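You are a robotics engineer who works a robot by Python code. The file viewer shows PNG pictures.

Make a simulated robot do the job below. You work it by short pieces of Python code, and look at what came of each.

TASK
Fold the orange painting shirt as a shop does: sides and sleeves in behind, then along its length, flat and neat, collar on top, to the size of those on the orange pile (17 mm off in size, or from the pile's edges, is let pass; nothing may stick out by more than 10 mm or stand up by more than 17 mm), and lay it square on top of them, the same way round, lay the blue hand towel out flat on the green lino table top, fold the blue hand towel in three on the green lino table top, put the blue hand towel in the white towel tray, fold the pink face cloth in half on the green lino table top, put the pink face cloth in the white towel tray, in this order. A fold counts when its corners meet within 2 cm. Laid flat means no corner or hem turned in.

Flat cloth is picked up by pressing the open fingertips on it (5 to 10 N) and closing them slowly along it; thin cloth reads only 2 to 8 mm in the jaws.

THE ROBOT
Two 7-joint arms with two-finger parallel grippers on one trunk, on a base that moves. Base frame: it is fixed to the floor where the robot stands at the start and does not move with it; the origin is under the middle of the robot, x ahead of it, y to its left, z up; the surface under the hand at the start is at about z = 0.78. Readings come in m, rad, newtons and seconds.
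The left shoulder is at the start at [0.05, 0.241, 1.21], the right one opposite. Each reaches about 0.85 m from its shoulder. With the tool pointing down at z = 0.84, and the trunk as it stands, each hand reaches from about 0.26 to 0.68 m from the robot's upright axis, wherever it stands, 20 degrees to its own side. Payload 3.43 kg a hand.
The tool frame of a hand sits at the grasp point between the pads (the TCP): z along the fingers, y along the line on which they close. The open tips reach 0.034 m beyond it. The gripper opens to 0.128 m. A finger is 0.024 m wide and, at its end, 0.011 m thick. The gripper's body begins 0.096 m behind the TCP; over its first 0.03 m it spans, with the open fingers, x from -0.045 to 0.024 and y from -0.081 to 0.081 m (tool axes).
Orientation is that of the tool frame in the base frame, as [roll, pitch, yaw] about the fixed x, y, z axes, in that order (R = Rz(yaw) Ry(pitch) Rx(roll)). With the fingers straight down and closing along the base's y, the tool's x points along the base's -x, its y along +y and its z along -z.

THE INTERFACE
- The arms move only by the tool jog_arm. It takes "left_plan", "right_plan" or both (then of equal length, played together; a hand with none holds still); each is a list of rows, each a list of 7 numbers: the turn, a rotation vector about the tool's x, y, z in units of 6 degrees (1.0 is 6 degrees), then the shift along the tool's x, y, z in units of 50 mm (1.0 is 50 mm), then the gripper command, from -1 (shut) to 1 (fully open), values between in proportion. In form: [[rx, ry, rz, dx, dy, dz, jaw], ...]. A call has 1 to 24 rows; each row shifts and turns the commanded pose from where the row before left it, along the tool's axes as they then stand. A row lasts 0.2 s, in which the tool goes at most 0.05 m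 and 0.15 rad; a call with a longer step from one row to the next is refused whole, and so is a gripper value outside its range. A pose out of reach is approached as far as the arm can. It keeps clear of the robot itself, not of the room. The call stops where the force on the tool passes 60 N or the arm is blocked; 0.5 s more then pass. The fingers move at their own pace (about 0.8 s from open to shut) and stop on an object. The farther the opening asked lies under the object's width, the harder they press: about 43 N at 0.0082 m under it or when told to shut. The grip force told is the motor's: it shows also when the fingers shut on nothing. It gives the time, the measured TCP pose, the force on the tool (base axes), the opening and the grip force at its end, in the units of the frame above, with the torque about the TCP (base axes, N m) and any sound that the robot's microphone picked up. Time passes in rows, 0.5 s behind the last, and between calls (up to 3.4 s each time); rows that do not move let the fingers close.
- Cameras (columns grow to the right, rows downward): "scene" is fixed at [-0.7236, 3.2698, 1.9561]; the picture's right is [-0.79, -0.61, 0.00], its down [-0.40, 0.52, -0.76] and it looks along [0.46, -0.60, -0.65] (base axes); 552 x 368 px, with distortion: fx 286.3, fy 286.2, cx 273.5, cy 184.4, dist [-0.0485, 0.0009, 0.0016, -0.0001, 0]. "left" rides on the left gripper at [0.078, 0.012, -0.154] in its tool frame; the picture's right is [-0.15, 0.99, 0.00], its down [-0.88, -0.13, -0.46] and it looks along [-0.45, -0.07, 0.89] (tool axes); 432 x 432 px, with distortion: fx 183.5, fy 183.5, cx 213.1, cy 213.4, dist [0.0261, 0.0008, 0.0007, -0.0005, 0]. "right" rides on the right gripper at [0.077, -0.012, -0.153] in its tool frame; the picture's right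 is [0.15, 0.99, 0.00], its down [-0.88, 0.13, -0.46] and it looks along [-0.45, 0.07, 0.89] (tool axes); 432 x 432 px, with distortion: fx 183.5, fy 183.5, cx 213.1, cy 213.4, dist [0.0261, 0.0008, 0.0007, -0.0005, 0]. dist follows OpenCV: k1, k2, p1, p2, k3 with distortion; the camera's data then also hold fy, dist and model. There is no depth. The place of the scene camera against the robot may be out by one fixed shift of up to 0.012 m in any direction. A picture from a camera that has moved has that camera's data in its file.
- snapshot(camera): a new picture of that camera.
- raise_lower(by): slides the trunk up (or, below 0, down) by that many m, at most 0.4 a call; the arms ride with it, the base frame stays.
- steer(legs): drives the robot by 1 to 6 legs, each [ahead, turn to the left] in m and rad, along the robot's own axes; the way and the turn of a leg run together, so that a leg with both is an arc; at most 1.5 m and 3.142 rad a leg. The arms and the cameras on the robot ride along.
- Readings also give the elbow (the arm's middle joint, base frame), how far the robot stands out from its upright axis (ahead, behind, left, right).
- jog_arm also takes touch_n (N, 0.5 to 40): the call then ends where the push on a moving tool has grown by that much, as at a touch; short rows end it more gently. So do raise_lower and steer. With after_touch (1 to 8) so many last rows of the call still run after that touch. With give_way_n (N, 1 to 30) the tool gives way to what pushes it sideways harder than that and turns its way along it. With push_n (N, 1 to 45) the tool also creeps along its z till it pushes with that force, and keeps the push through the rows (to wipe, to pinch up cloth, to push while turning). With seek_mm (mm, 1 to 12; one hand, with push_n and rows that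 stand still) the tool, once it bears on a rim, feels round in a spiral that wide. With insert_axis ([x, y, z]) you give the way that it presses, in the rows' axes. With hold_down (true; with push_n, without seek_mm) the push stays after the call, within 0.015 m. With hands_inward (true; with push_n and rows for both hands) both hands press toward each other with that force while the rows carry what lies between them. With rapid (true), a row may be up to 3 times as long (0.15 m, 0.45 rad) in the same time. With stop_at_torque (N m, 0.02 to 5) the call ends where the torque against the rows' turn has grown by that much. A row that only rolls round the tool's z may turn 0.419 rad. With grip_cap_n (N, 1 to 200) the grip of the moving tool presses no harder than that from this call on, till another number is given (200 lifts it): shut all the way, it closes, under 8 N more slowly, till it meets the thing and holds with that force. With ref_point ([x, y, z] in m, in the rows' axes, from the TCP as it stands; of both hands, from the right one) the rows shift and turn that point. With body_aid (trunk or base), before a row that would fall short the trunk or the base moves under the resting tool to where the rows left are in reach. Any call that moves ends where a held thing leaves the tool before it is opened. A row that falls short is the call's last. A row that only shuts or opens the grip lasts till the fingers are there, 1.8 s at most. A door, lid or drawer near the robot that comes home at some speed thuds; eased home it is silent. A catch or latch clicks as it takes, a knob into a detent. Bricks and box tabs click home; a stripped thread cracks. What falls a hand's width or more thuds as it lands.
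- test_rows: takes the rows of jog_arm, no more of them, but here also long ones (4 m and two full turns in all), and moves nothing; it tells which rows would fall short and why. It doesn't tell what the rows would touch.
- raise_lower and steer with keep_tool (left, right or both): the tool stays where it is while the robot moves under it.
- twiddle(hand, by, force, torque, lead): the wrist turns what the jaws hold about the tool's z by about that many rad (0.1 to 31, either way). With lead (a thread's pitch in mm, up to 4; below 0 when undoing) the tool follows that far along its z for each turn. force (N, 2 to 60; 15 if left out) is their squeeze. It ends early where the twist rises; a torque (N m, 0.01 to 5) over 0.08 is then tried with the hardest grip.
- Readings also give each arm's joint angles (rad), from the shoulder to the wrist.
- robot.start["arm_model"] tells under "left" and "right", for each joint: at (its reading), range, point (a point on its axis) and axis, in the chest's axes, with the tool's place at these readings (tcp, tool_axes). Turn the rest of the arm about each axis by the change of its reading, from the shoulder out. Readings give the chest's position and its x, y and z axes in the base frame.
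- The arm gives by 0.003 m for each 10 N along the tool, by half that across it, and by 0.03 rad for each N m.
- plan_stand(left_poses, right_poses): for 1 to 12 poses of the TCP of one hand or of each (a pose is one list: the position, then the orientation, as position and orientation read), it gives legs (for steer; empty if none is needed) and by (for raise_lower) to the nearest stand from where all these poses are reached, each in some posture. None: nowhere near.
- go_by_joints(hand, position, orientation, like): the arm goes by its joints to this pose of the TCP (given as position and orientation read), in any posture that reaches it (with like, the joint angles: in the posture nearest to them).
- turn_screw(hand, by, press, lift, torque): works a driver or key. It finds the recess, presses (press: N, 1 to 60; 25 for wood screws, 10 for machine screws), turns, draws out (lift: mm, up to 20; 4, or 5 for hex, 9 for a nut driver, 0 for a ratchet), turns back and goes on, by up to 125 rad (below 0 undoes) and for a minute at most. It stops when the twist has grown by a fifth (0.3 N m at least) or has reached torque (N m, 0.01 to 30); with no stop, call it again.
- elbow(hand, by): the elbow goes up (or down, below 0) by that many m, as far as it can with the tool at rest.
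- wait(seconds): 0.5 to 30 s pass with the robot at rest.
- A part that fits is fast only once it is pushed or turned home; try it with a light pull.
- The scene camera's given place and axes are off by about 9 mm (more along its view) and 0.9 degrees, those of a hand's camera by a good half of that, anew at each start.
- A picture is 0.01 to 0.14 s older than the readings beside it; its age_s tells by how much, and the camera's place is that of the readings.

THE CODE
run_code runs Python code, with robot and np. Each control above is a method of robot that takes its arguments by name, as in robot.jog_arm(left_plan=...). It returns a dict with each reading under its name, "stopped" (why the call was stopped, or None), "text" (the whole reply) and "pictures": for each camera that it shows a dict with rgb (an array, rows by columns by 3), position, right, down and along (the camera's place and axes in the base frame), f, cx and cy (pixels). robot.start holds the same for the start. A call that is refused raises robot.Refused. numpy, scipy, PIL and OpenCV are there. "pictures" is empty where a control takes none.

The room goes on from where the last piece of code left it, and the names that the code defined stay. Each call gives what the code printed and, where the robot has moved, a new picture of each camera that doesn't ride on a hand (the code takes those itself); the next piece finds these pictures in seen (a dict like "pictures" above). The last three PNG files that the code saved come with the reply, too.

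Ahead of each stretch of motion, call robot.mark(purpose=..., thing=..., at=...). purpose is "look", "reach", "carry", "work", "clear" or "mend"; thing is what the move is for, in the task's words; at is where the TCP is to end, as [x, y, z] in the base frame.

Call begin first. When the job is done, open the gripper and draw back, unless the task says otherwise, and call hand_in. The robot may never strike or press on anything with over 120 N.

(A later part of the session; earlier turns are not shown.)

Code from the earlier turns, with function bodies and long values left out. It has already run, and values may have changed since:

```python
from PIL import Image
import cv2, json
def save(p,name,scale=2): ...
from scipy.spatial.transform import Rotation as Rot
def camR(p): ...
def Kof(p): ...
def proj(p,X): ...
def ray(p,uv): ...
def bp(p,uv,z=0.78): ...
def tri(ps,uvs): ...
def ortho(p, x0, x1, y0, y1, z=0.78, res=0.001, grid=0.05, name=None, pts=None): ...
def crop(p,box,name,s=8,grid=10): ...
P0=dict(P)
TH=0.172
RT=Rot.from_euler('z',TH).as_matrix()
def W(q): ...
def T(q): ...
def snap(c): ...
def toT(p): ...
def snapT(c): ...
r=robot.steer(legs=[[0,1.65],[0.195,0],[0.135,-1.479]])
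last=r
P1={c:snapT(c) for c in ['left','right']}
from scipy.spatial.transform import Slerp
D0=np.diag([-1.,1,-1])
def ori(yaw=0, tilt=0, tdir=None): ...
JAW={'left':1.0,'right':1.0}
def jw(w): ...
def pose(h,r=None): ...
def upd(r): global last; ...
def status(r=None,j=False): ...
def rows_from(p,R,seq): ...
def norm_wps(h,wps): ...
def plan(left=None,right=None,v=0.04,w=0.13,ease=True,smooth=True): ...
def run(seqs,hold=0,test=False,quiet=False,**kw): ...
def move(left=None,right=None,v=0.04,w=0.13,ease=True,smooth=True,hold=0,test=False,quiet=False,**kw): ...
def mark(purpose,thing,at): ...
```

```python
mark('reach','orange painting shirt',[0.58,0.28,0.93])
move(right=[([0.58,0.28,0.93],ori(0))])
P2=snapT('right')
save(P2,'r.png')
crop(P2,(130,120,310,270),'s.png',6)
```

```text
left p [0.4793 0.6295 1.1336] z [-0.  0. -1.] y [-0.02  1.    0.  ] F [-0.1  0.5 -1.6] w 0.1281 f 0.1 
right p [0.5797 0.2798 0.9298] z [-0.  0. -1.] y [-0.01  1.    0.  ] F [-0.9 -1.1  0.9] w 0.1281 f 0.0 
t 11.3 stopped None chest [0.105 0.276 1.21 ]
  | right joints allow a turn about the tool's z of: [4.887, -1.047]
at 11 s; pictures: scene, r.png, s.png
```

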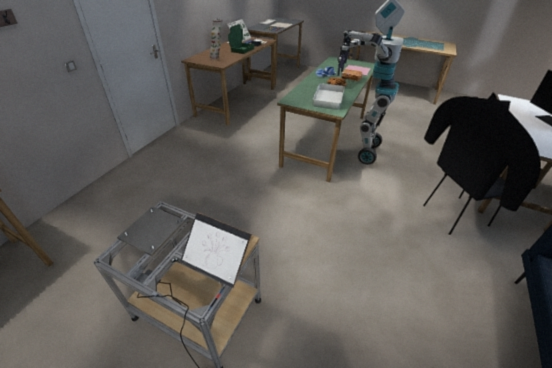

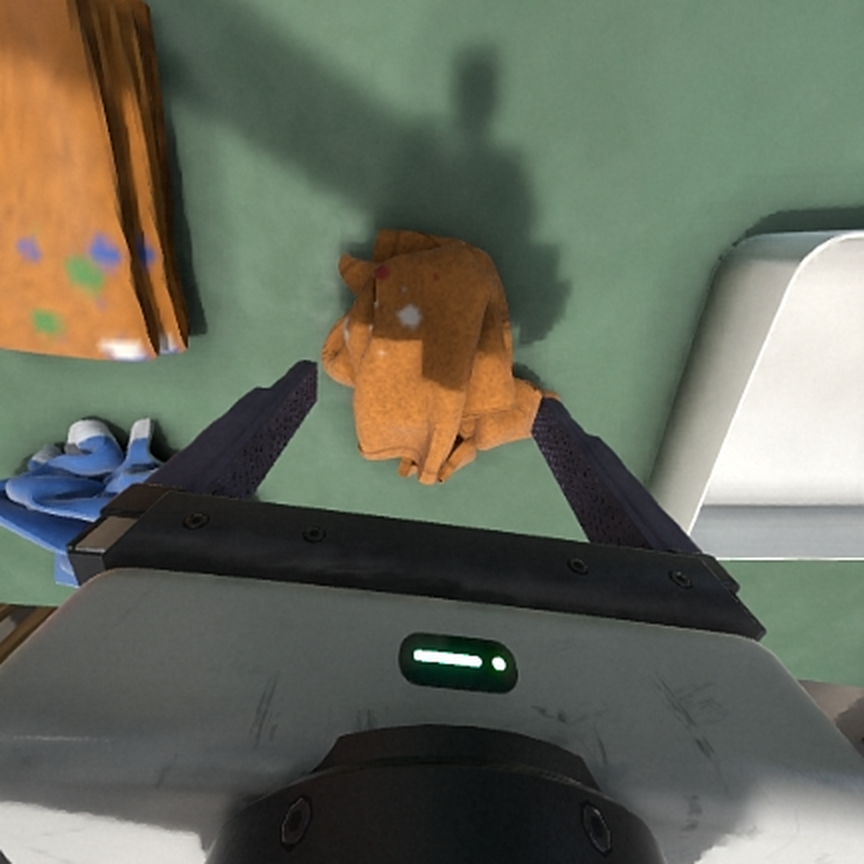

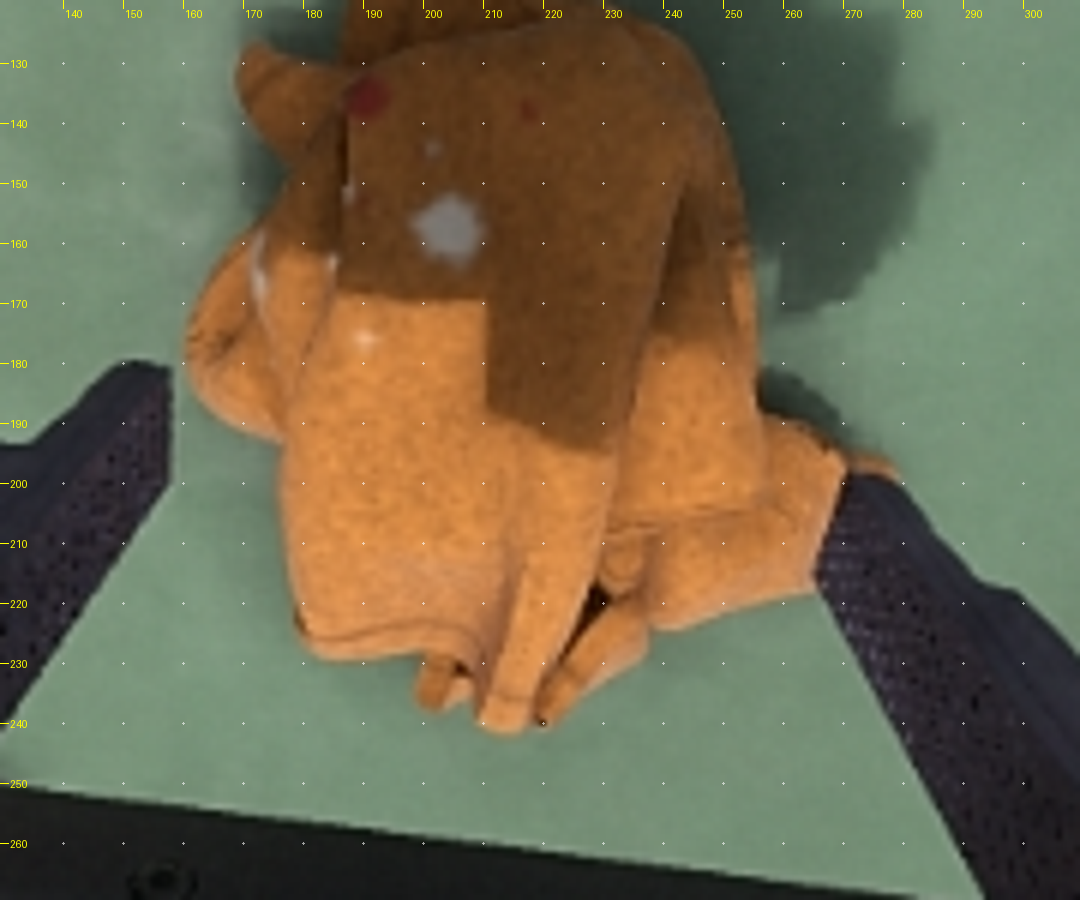

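```python
P0T={c:toT(P0[c]) for c in ['left','right']}
print('corner',tri([P1['right'],P0T['left'],P2],[(228.3,231.8),(253,206.5),(256.8,205)]))
print('white',tri([P1['right'],P0T['left'],P0T['right'],P1['left'],P2],[(201.2,208.7),(217.8,197.3),(324.5,242.3),(74.3,199.7),(204.2,157.8)]))
print('othercorner',tri([P1['right'],P0T['left'],P2],[(187.5,242),(223.5,234.5),(181,228.5)]))
print('ridge',tri([P1['right'],P0T['left'],P2],[(206,250.5),(243,235),(213,241.5)]))
print('sleeve',tri([P1['right'],P0T['right']],[(244,230),(356,253)]))
def enh(p,box,name,s=8,gamma=1.0):
    q=dict(p); a=p['rgb'].astype(np.float32)
    lab=cv2.cvtColor(p['rgb'],cv2.COLOR_RGB2LAB)
    sub=lab[box[1]:box[3],box[0]:box[2]].copy()
    sub[...,0]=cv2.createCLAHE(3.0,(3,3)).apply(np.ascontiguousarray(sub[...,0]))
    lab[box[1]:box[3],box[0]:box[2]]=sub
    q['rgb']=cv2.cvtColor(lab,cv2.COLOR_LAB2RGB); crop(q,box,name,s)
enh(P2,(155,110,290,250),'r.png',8)
enh(P1['left'],(55,165,145,245),'l.png',10)
```

```text
corner (array([0.58621673, 0.33832508, 0.86107834]), [0.884016093526949, 2.6073326034824498, 5.153070731154088])
white (array([0.54493163, 0.2565929 , 0.8315264 ]), [1.5457943909687626, 2.1893480115643253, 1.9592317848989838, 2.152764227444433, 6.083234853548667])
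othercorner (array([0.6664279 , 0.2360442 , 0.82190159]), [0.471506772417334, 1.432587446546265, 3.1868923640668703])
ridge (array([0.64818959, 0.2902252 , 0.8741594 ]), [0.8438703034524493, 0.419482604226714, 1.9396395400943651])
sleeve (array([0.62743579, 0.40462065, 0.77542898]), [1.3111155642116996, 1.239541261838644])
at 11 s; pictures: r.png, l.png
```

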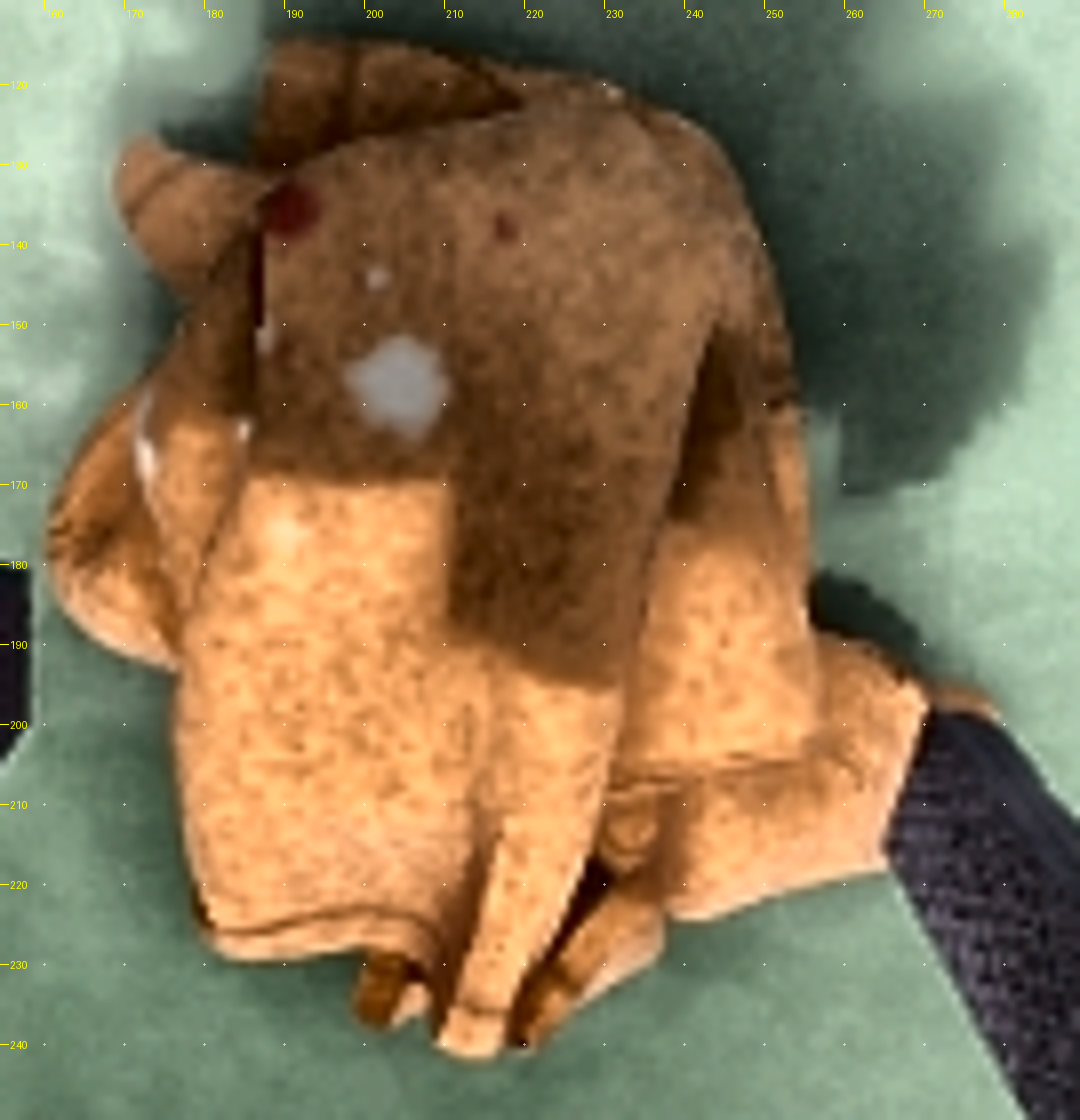

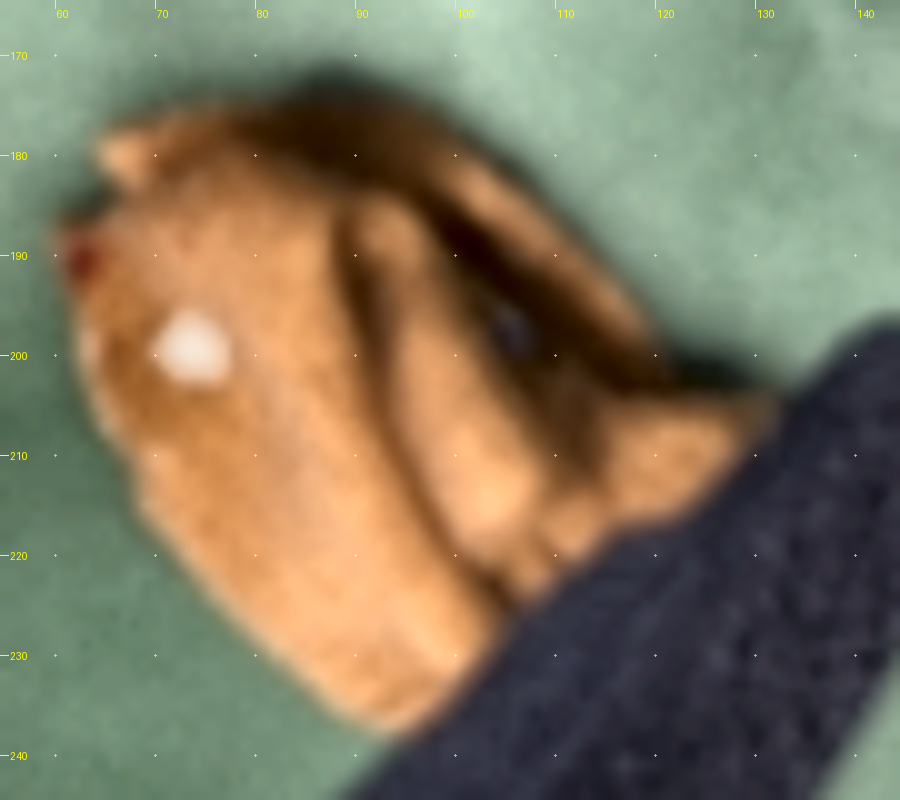

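```python
crop(P1['right'],(10,80,170,225),'r.png',7)
crop(P2,(0,105,170,240),'s.png',7)
crop(P2,(130,165,310,230),'l.png',7)
```

```text
at 11 s; pictures: r.png, s.png, l.png
```

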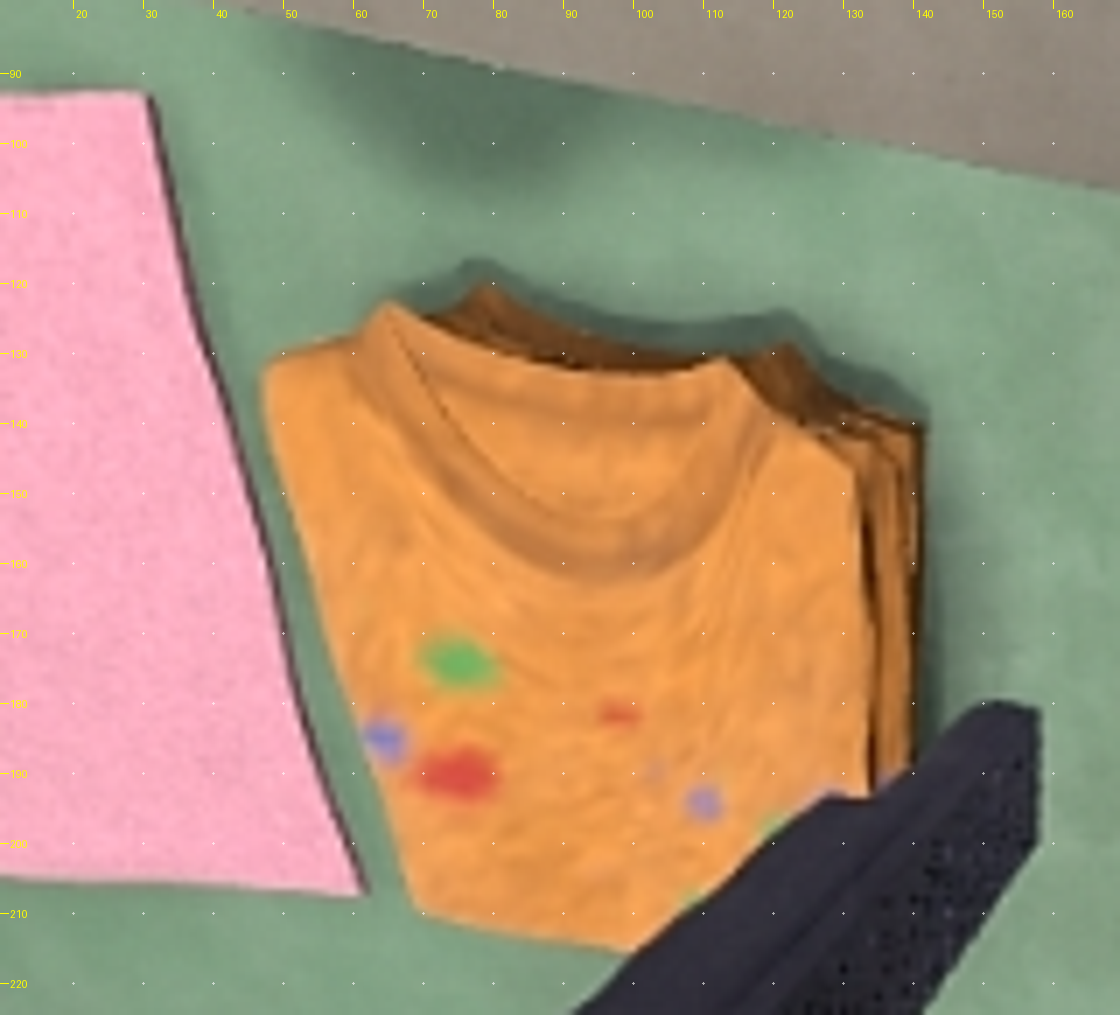

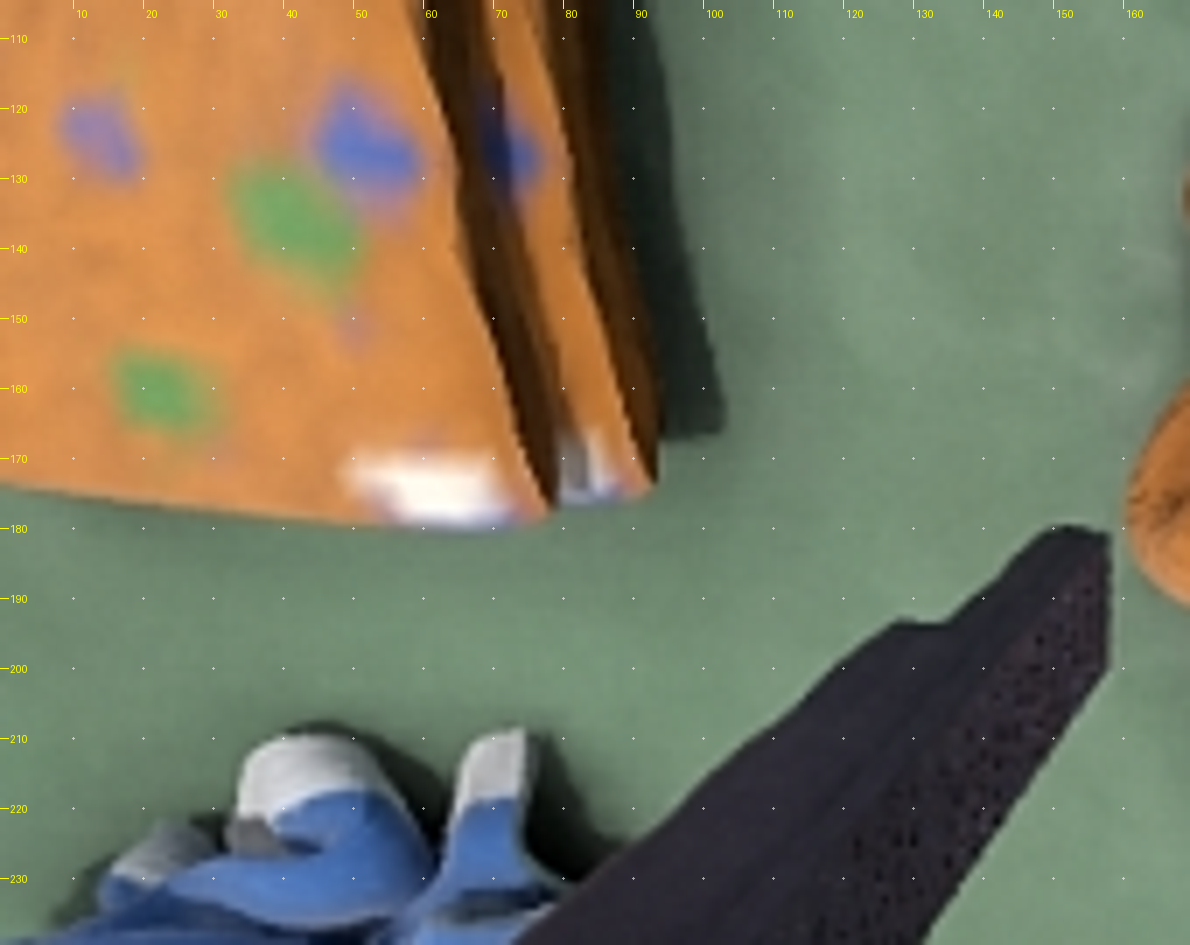

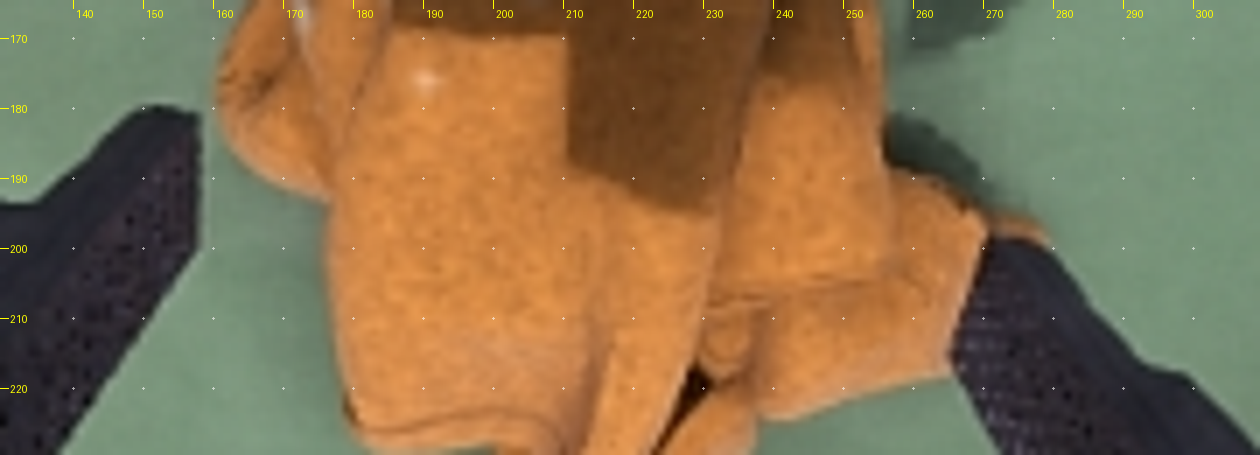

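```python
from scipy.optimize import least_squares
MOUNT={}
for h in ['left','right']:
    p0=np.array(robot.start[h+'_position']); R0=Rot.from_euler('xyz',robot.start[h+'_orientation']).as_matrix()
    c=P0[h]; MOUNT[h]=((c['position']-p0)@R0, camR(c)@R0); print(h,MOUNT[h])
def toolcam(h):
    q=dict(P0[h]); q['position']=MOUNT[h][0]; q['right'],q['down'],q['along']=MOUNT[h][1]; return q
def corr(p,c):
    q=dict(p); M=camR(p); q['position']=p['position']+c[3:6]@M
    M2=Rot.from_rotvec(c[:3]).as_matrix().T@M
    q['right'],q['down'],q['along']=M2; return q
print(proj(toolcam('right'),[[.012,-.064,.034],[-.012,-.064,.034],[.012,.064,.034],[-.012,.064,.034]]))
print(proj(toolcam('left'),[[.012,-.064,.034],[-.012,-.064,.034],[.012,.064,.034],[-.012,.064,.034]]))
crop(P1['left'],(130,165,310,230),'l.png',7)
crop(P1['left'],(0,150,100,300),'s.png',7)
```

```text
left (array([ 0.07839519,  0.01189438, -0.15329517]), array([[-0.14650298,  0.98923971,  0.00190296],
       [-0.88044722, -0.12957282, -0.45625282],
       [-0.45107226, -0.06854624,  0.88987215]]))
right (array([ 0.07809539, -0.01139467, -0.15429537]), array([[ 1.47102935e-01,  9.89140160e-01, -2.02922699e-04],
       [-8.80246687e-01,  1.30872856e-01, -4.55953348e-01],
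       [-4.50972793e-01,  6.72462404e-02,  8.89972681e-01]]))
[[154.38269988 180.58693315]
 [154.34571688 201.33449099]
 [271.9799543  197.23533059]
 [265.92039684 216.27198796]]
[[153.81170413 197.76102757]
 [159.90726023 216.84359522]
 [271.83910875 181.24461522]
 [271.86407807 202.03026448]]
at 11 s; pictures: l.png, s.png
```

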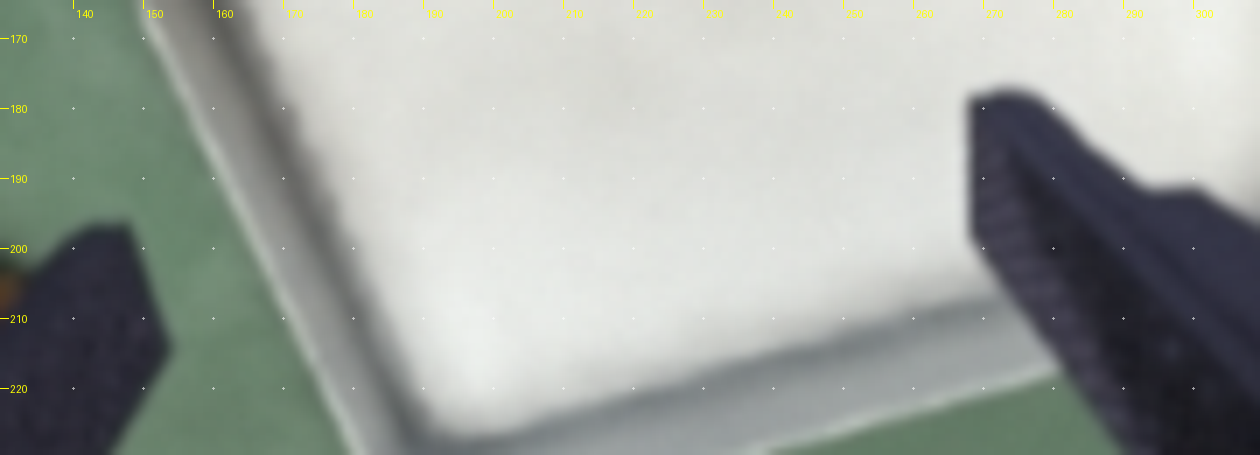

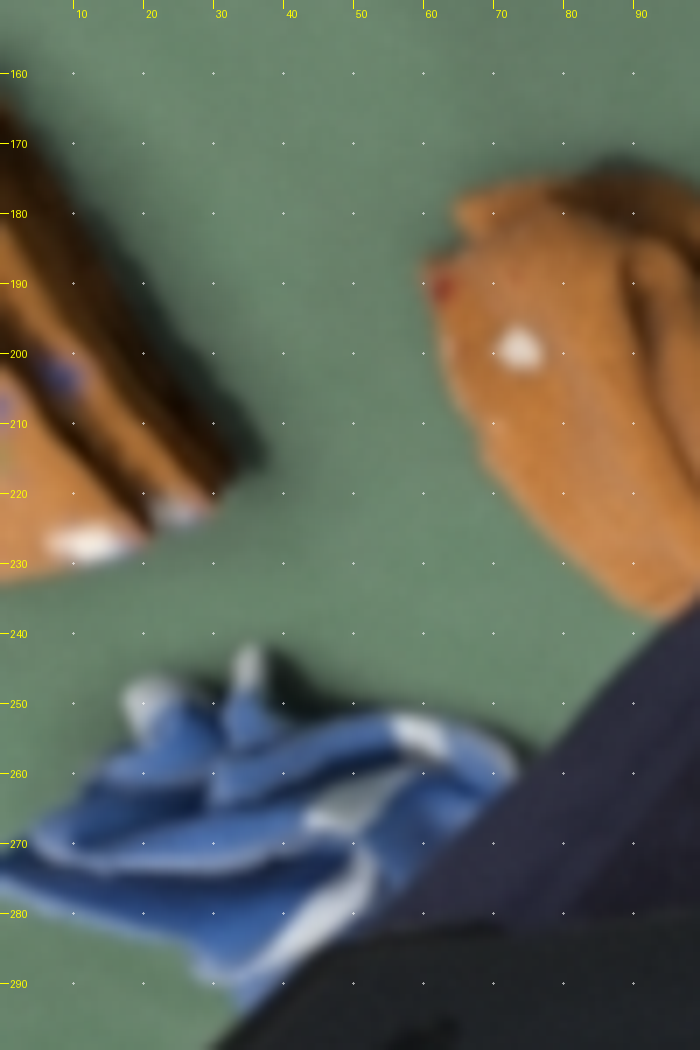

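```python
V={'L0':('left',P0T['left']),'R0':('right',P0T['right']),'L1':('left',P1['left']),'R1':('right',P1['right']),'R2':('right',P2)}
OBS={
'green':{'L0':(105.5,219.3),'R0':(219,233),'R1':(75.2,174.2)},
'white':{'L0':(161,234.5),'R0':(258.5,258.5),'L1':(12.3,227.3),'R2':(61.5,174.7)},
'green2':{'L0':(145,235.5),'R0':(243,255.7),'R2':(22.3,160.5)},
'green3':{'R0':(255.5,246.3),'R2':(41.8,136.5)},
'blue':{'R0':(244.5,243.5),'R1':(110.2,194.3),'R2':(14,124)},
'red':{'R0':(235.6,235.3),'R1':(98,181.7)},
'neckR':{'L0':(78.5,183),'R0':(216.5,195.5),'R1':(65,122.5)},
'neckL':{'L0':(113,168.5),'R0':(255,194.7),'R1':(113.3,130.5)},
'sw':{'L0':(217.8,197.3),'R0':(324.5,242.3),'R1':(201.2,208.7),'L1':(74,199.5),'R2':(204.2,157.8)},
'sr':{'L0':(206.8,190.7),'R0':(317.5,234.3),'R1':(194.5,198),'L1':(62.7,190.7),'R2':(190.7,135.8)},
'sr2':{'R0':(332.5,234.8),'R1':(208.2,200.5),'R2':(217.5,137.7)},
'pink':{'L0':(50.5,175),'R0':(182.5,177),'R1':(30.5,92.5)},
}
FT=np.array([[.012,-.064,.034],[-.012,-.064,.034],[.012,.064,.034],[-.012,.064,.034]])
FO={'right':np.array([(158,180.5),(158,200.5),(270.7,197.8),(265,216)]),'left':np.array([(148,196.2),(154.3,214.7),(267.7,178.3),(267.7,199)])}
def ba(V,OBS,verbose=True,planar=[]):
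    names=list(OBS); X0=np.array([tri([V[k][1] for k in OBS[n]],list(OBS[n].values()))[0] for n in names])
    def res(x,det=False):
        C={'left':x[:6],'right':x[6:12]}; od=x[12:15]; X=x[15:].reshape(-1,3); out=[]
        cams={k:corr(p,C[h]) for k,(h,p) in V.items()}
        for i,n in enumerate(names):
            for k,uv in OBS[n].items():
                Xi=X[i]
                if k in('L0','R0'): Xi=Rot.from_euler('z',od[2]).apply(Xi)+[od[0],od[1],0]
                e=proj(cams[k],Xi)[0]-uv; out+=list(e/0.4)
                if det and np.linalg.norm(e)>0.8: print(n,k,e.round(1))
            if n in planar: out.append((X[i][2]-planar[n])/0.001)
        for h in C:
            e=proj(corr(toolcam(h),C[h]),FT)-FO[h]; out+=list(e.ravel()/0.8)
            if det: print(h,e.round(1).tolist())
            out+=list(C[h][:3]/0.008)+list(C[h][3:]/0.004)
        out+=list(od/[0.002,0.002,0.003])
        return np.array(out)
    s=least_squares(res,np.r_[np.zeros(15),X0.ravel()],loss='soft_l1',x_scale=0.01)
    if verbose:
        res(s.x,True); print(s.x[:15].round(4)); 
        for n,X in zip(names,s.x[15:].reshape(-1,3)): print(n,X.round(4))
    return {'left':s.x[:6],'right':s.x[6:12]}
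CAL=ba(V,OBS)
```

```text
left [[-0.0, -0.4], [0.3, 0.5], [-0.4, -0.2], [-0.2, 0.1]]
right [[0.2, -0.0], [-0.3, -0.1], [0.4, 0.2], [0.0, 0.2]]
[-0.0039  0.012   0.0093  0.0027  0.0017  0.0023 -0.007   0.0048 -0.0128
 -0.0023 -0.0008 -0.0077 -0.0007 -0.0009  0.0006]
green [ 0.5091 -0.0515  0.8352]
white [0.6032 0.0704 0.8369]
green2 [0.5931 0.0228 0.8342]
green3 [0.5566 0.057  0.8365]
blue [0.5488 0.0247 0.832 ]
red [ 0.5205 -0.003   0.8309]
neckR [ 0.3981 -0.0585  0.8284]
neckL [0.394  0.0419 0.8303]
sw [0.5487 0.2609 0.8287]
sr [0.5244 0.2385 0.8215]
sr2 [0.52   0.2746 0.8318]
pink [ 0.3593 -0.1512  0.782 ]
at 11 s; pictures: none, as the robot has not moved
```

```python
RAW=[]
def shot(h):
    p=snapT(h); RAW.append((h,p)); q=corr(p,CAL[h]); q['id']=len(RAW)-1; return q
C={k:corr(p,CAL[h]) for k,(h,p) in V.items()}
print('corner',tri([C['R1'],C['L0'],C['R2'],C['L1']],[(228.3,231.8),(253,206.5),(256.8,205),(108.5,216)]))
print('othercorner',tri([C['R1'],C['L0'],C['R2']],[(187.5,242),(223.5,234.5),(181,228.5)]))
print('ridge',tri([C['R1'],C['L0'],C['R2']],[(206,250.5),(243,235),(213,241.5)]))
print('sleeve',tri([C['R1'],C['R0'],C['R2']],[(244,224),(356.5,248),(279,198)]))
ortho(C['R2'],0.45,0.75,0.15,0.45,z=0.83,res=0.0004,grid=0.02,name='r.png')
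```

```text
corner (array([0.59646182, 0.34415405, 0.8494016 ]), [0.42500601633344975, 1.1782623457420986, 1.2869251078433288, 0.716874164712262])
othercorner (array([0.68596698, 0.23632169, 0.80188604]), [0.09262076586434409, 0.3355025405170623, 0.4398370332466659])
ridge (array([0.6781078 , 0.29516319, 0.84104214]), [0.20641297346363818, 0.19752879575118001, 0.10323339278028867])
sleeve (array([0.60309857, 0.4020032 , 0.78332524]), [1.0270900045411389, 0.4087068864928362, 1.1243194651101656])
at 11 s; pictures: r.png
```

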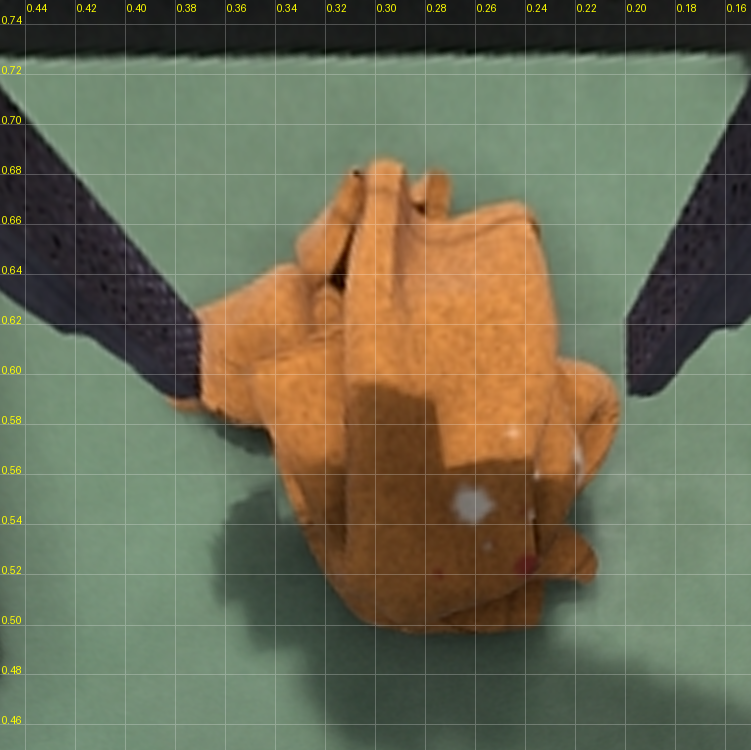

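```python
Lh=ori(0,25,-90)
Rw=ori(65,50)
move(left=[([0.585,0.365,0.93],Lh,jw(0.06))],right=[([0.55,0.10,1.04],Rw)],test=True)
```

```text
TEST 12 left hand would fall short: row 11, 12 (row 11: joint 1, 2 at its end (1 is at the shoulder); short by 0.017 m and 0.017 rad; another posture of the arm reaches the last pose; with body_aid the robot looks for a place from which the rows are in reach)
right hand would fall short: row 10, 11, 12 (row 10: joint 7 at its end (1 is at the shoulder); short by 0.011 m and 0.07 rad; another posture of the arm reaches the last pose; with body_aid the robot looks for a place from which the rows are in reach)
at 11 s; pictures: scene
```

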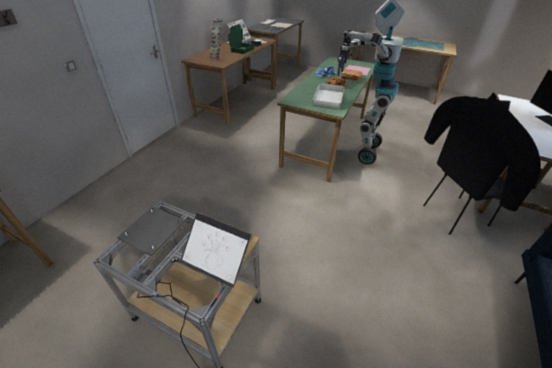

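```python
AM=robot.start['arm_model']
def rod(a,t):
    K=np.array([[0,-a[2],a[1]],[a[2],0,-a[0]],[-a[1],a[0],0]]); return np.eye(3)+np.sin(t)*K+(1-np.cos(t))*K@K
AMn={h:dict(at=np.array(AM[h]['at']),rng=np.array(AM[h]['range']),pt=np.array(AM[h]['point']),ax=np.array(AM[h]['axis'])/np.linalg.norm(AM[h]['axis'],axis=1,keepdims=True),tcp=np.array(AM[h]['tcp']),R=np.array(AM[h]['tool_axes']).T) for h in AM}
def chest(r=None):
    r=r or last
    ax=np.array(r['chest axes'])
    A=ax if abs(np.arctan2(ax[1,0],ax[0,0])-r['robot x, y, heading'][2])<0.05 else ax.T
    return T(r['chest position']), RT.T@A
def fk(h,q,ch=None):
    m=AMn[h]; c,A=ch or chest(); R=A.copy(); t=c.copy(); pts=[];axs=[]
    for i in range(7):
        pts.append(R@m['pt'][i]+t); axs.append(R@m['ax'][i])
        Ri=rod(m['ax'][i],q[i]-m['at'][i]); t=t+R@(m['pt'][i]-Ri@m['pt'][i]); R=R@Ri
    return R@m['tcp']+t, R@m['R'], np.array(pts), np.array(axs)
def ik(h,p,R,q0,ch=None,it=60,null=0.05):
    m=AMn[h]; q=np.array(q0,float); ch=ch or chest(); mid=m['rng'].mean(1); half=(m['rng'][:,1]-m['rng'][:,0])/2
    for k in range(it):
        x,Q,pts,axs=fk(h,q,ch); e=np.r_[p-x,0.3*Rot.from_matrix(R@Q.T).as_rotvec()]
        J=np.r_[np.cross(axs,x-pts).T,0.3*axs.T]
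        Ji=J.T@np.linalg.inv(J@J.T+1e-4*np.eye(6))
        g=-((q-mid)/half)**5/half*null*(k<it-8)*4
        dq=Ji@e+(np.eye(7)-Ji@J)@g
        dq*=min(1,0.4/max(1e-9,abs(dq).max())); q=np.clip(q+dq,m['rng'][:,0],m['rng'][:,1])
    x,Q,pts,axs=fk(h,q,ch); err=np.linalg.norm(np.r_[p-x,0.3*Rot.from_matrix(R@Q.T).as_rotvec()])
    return q,err,pts[3]
def margin(h,q): m=AMn[h]; return np.minimum(q-m['rng'][:,0],m['rng'][:,1]-q).min()
def sols(h,p,R,n=30,ch=None):
    m=AMn[h]; rs=np.random.RandomState(0); out=[]
    for i in range(n):
        q,e,el=ik(h,np.array(p,float),R,rs.uniform(m['rng'][:,0],m['rng'][:,1]),ch,it=100)
        if e<0.002 and not any(abs(q-o[0]).max()<0.5 for o in out): out.append((q,el))
    for q,el in sorted(out,key=lambda o:-margin(h,o[0])): print(h,q.round(2),'m %.2f'%margin(h,q),'elb',el.round(2))
    return out
for h in ['left','right']: print(fk(h,last[h+'_joint angles'])[:2],pose(h),last[h+'_joint angles'])
_=sols('left',[0.59,0.35,0.85],Lh); print()
_=sols('left',[0.50,0.43,0.82],ori(0)); print()
_=sols('right',[0.50,0.13,0.82],ori(0)); print()
_=sols('right',[0.55,0.10,1.04],Rw)
```

```text
(array([0.47930123, 0.62939565, 1.13405695]), array([[-9.99816708e-01, -2.12545258e-02,  1.36130731e-03],
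       [-2.12532660e-02,  9.99817468e-01,  8.00563064e-04],
       [-1.37819417e-03,  7.71536824e-04, -9.99998978e-01]])) (array([0.47930536, 0.62945331, 1.1336    ]), array([[-9.99766888e-01, -2.15909739e-02, -8.79500621e-06],
       [-2.15909757e-02,  9.99766805e-01,  4.07251441e-04],
       [-6.77626358e-21,  4.07346399e-04, -9.99999917e-01]])) [-0.279, 2.183, 0.475, 1.92, 2.164, -1.489, 0.557]
(array([0.57956421, 0.27998905, 0.92954213]), array([[-1.00002162, -0.00616585, -0.00239069],
       [-0.00616889,  1.00002397,  0.00117903],
       [ 0.00238348,  0.00119379, -0.99999674]])) (array([0.57974374, 0.27980368, 0.9298    ]), array([[-0.99998236, -0.00558943, -0.00200887],
       [-0.00559261,  0.99998311,  0.00158144],
       [ 0.002     ,  0.00159265, -0.99999673]])) [1.497, 0.197, -1.611, 1.426, -1.632, 1.506, -1.894]
left [ 1.29  0.58 -1.63  1.52  1.63 -1.01  0.84] m 0.94 elb [0.41 0.68 1.13]
left [ 1.03  0.55 -1.25  1.52 -1.74  1.24 -2.31] m 0.69 elb [0.38 0.67 1.07]
left [ 0.73  0.38 -0.77  1.52  1.09 -1.54  0.72] m 0.46 elb [0.35 0.63 1.  ]

left [ 1.19  0.67 -1.62  1.88 -1.94  1.4  -1.92] m 0.61 elb [0.38 0.7  1.11]
left [ 1.08  0.67 -1.48  1.88  1.14 -1.48  1.19] m 0.53 elb [0.37 0.7  1.09]
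left [ 0.42  0.32 -0.61  1.88  0.55 -2.01  0.73] m 0.00 elb [0.28 0.61 0.94]

right [ 1.17  0.71 -1.6   1.91 -1.96  1.41 -1.88] m 0.60 elb [ 0.39 -0.15  1.11]
right [ 1.07  0.7  -1.47  1.91  1.13 -1.48  1.23] m 0.53 elb [ 0.38 -0.14  1.09]

right [ 1.62  1.37 -1.69  2.13 -1.19  0.71  2.59] m 0.38 elb [ 0.25 -0.26  1.21]
right [-0.52  2.18  0.18  2.13 -0.12  0.35  1.72] m 0.38 elb [ 0.27 -0.21  1.36]
right [ 0.41  0.99 -0.21  2.13  1.58 -1.25 -0.42] m 0.38 elb [ 0.25 -0.22  1.06]
right [-0.73  1.92  0.54  2.13  2.28 -0.49 -0.79] m 0.38 elb [ 0.26 -0.25  1.28]
right [-0.48  2.41  0.02  2.13 -2.55 -0.4  -2.06] m 0.16 elb [ 0.29 -0.17  1.4 ]
right [ 2.39 -0.26  2.57  2.13  1.63  1.38  0.5 ] m 0.00 elb [0.38 0.11 1.42]
right [ 2.39 -0.26  2.57  2.13 -1.52 -1.39 -2.64] m 0.00 elb [0.38 0.11 1.42]
at 11 s; pictures: none, as the robot has not moved
```

```python
def gbj(h,p,R,like):
    q,e,el=ik(h,np.array(p,float),R,like,null=0.0)
    print('like',q.round(2),round(e,4),el.round(2))
    r=upd(robot.go_by_joints(hand=h,position=[float(x) for x in W(p)],orientation=[float(x) for x in Rot.from_matrix(RT@R).as_euler('xyz')],like=[float(x) for x in q]))
    return r
mark('reach','orange painting shirt',[0.55,0.08,1.04])
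gbj('right',[0.55,0.08,1.04],Rw,[1.2,1.1,-1.2,2.13,1.8,-0.9,-0.5])
mark('reach','orange painting shirt',[0.585,0.385,0.93])
gbj('left',[0.585,0.385,0.93],Lh,[1.29,0.58,-1.63,1.52,1.63,-1.01,0.84])
status(j=True)
a=shot('left');b=shot('right'); save(a,'l.png'); save(b,'r.png')
```

```text
like [ 1.12  1.4  -1.14  2.11  1.94 -0.82 -0.6 ] 0.0 [ 0.23 -0.26  1.19]
like [ 1.42  0.72 -1.57  1.66  1.73 -1.14  0.85] 0.0 [0.39 0.71 1.17]
left p [0.5851 0.385  0.9298] z [ 0.   -0.42 -0.91] y [ 0.    0.91 -0.42] F [-1.3  0.6 -0.4] w 0.1281 f 0.1 ('q', [1.374, 0.716, -1.506, 1.662, 1.695, -1.175, 0.86], 'elb', array([0.39, 0.71, 1.16]))
right p [0.5498 0.08   1.04  ] z [ 0.33  0.69 -0.64] y [-0.9   0.43  0.  ] F [ 0.9 -0.9  0. ] w 0.1281 f 0.1 ('q', [1.108, 1.401, -1.133, 2.11, 1.941, -0.817, -0.593], 'elb', array([ 0.23, -0.26,  1.19]))
t 20.6 stopped None chest [0.105 0.276 1.21 ]
at 21 s; pictures: scene, l.png, r.png
```

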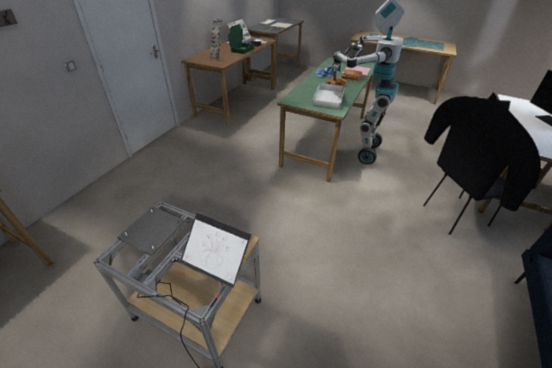

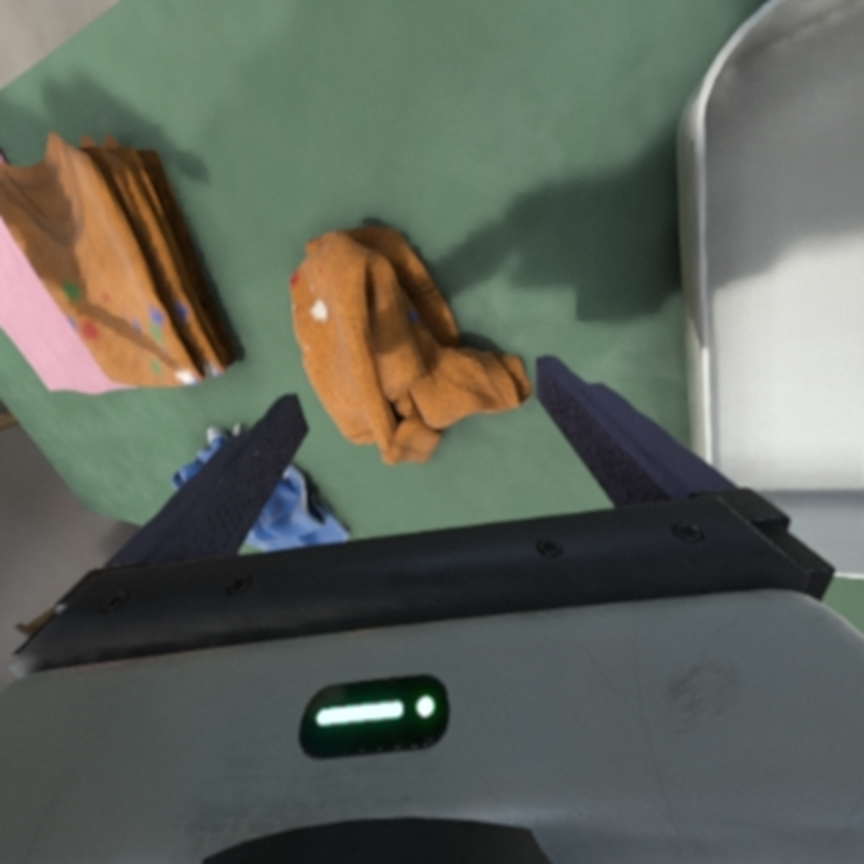

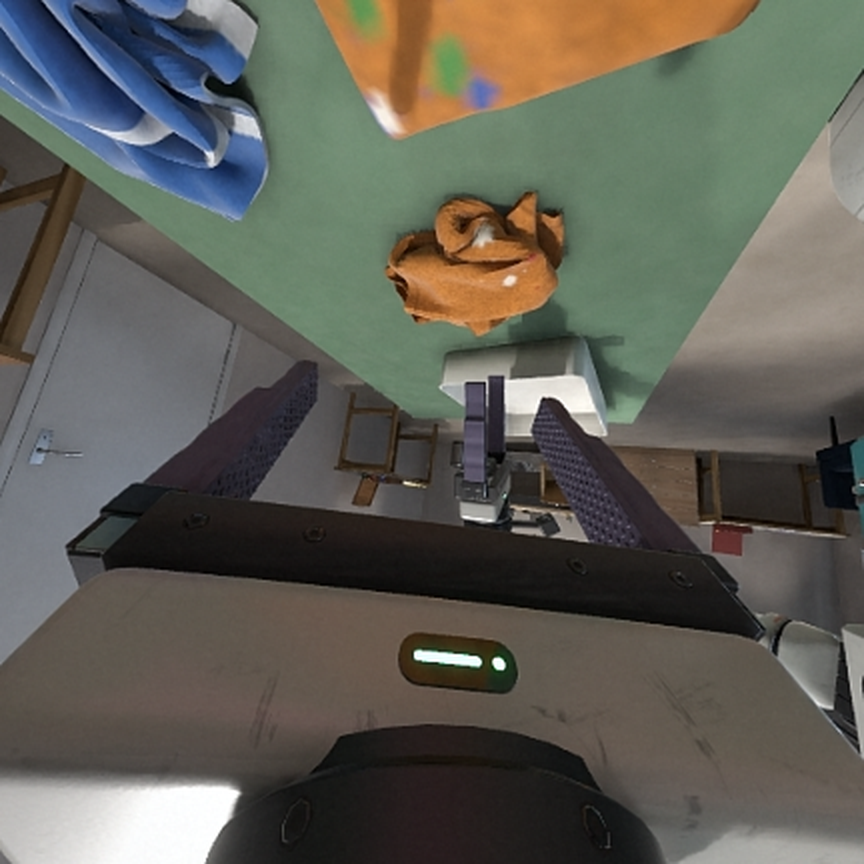

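```python
enh(a,(140,105,275,240),'l.png',8)
enh(b,(185,88,295,175),'r.png',10)
for X in [[0.5965,0.344,0.849],[0.678,0.295,0.841],[0.603,0.402,0.783]]: print(proj(a,X),proj(b,X))
```

```text
[[207.51784235 189.6970263 ]] [[238.82877252 166.29175303]]
[[192.14237227 231.22636174]] [[203.41817581 155.63367853]]
[[259.55813516 178.1556945 ]] [[242.61714117 155.56754559]]
at 21 s; pictures: l.png, r.png
```

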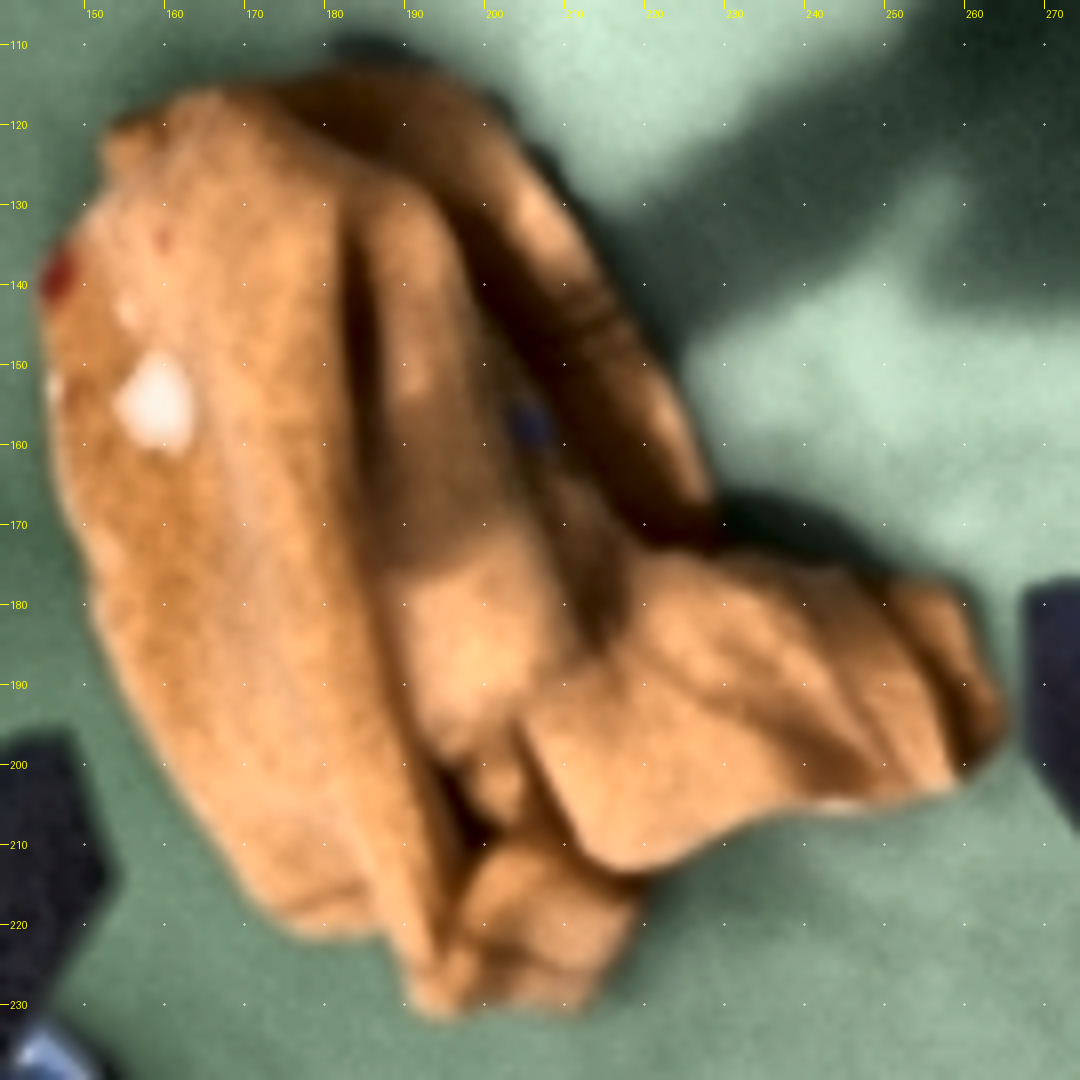

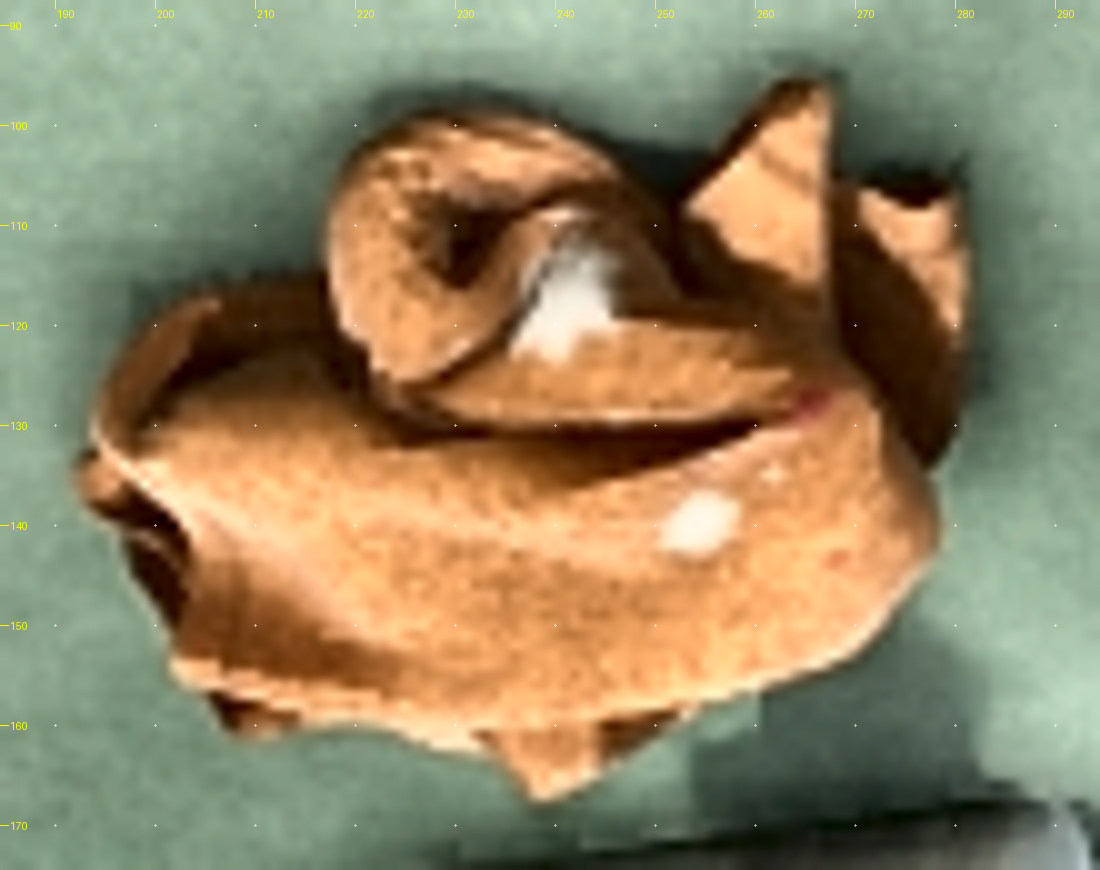

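```python
def tcp_for(tip,R): return np.asarray(tip,float)-0.034*R[:,2]
Lg=ori(0,35,-90)
tip=np.array([0.585,0.331,0.831]); g=tcp_for(tip,Lg)
mark('reach','orange painting shirt',g)
move(left=[(g-0.045*Lg[:,2],Lg,jw(0.045)),(g,Lg,jw(0.045))],v=0.02)
a=shot('left');b=shot('right')
move(left=[(None,None,-1)],hold=1)
a2=shot('left');b2=shot('right')
def pair(ps,box,name,s=4):
    ims=[Image.fromarray(p['rgb']).crop(box) for p in ps]; w,h=ims[0].size
    o=Image.new('RGB',(w*s*len(ims),h*s))
    for i,im in enumerate(ims): o.paste(im.resize((w*s,h*s),Image.BICUBIC),(i*w*s,0))
    o.save(name)
pair([a,a2],(130,90,300,270),'l.png'); pair([b,b2],(170,80,310,230),'r.png',5)
```

```text
left p [0.5848 0.3501 0.8593] z [-0.01 -0.57 -0.82] y [-0.    0.82 -0.57] F [-0.3  2.1  0.3] w 0.0446 f 0.2 
right p [0.5499 0.08   1.04  ] z [ 0.33  0.69 -0.64] y [-0.9   0.43  0.  ] F [-1.7 -1.3 -0.3] w 0.1281 f 0.1 
t 22.3 stopped None chest [0.105 0.276 1.21 ]
  | left joints allow a turn about the tool's z of: [3.665, -2.793]
left p [0.5849 0.3503 0.859 ] z [-0.   -0.58 -0.82] y [-0.    0.82 -0.58] F [ 1.3  2.  -1.6] w 0.0068 f 6.2 
right p [0.5499 0.0799 1.04  ] z [ 0.33  0.69 -0.64] y [-0.9   0.43  0.  ] F [-1.4 -0.9 -0.5] w 0.1281 f 0.1 
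t 27.6 stopped None chest [0.105 0.276 1.21 ]
  | left joints allow a turn about the tool's z of: [3.665, -2.793]
at 28 s; pictures: scene, l.png, r.png
```

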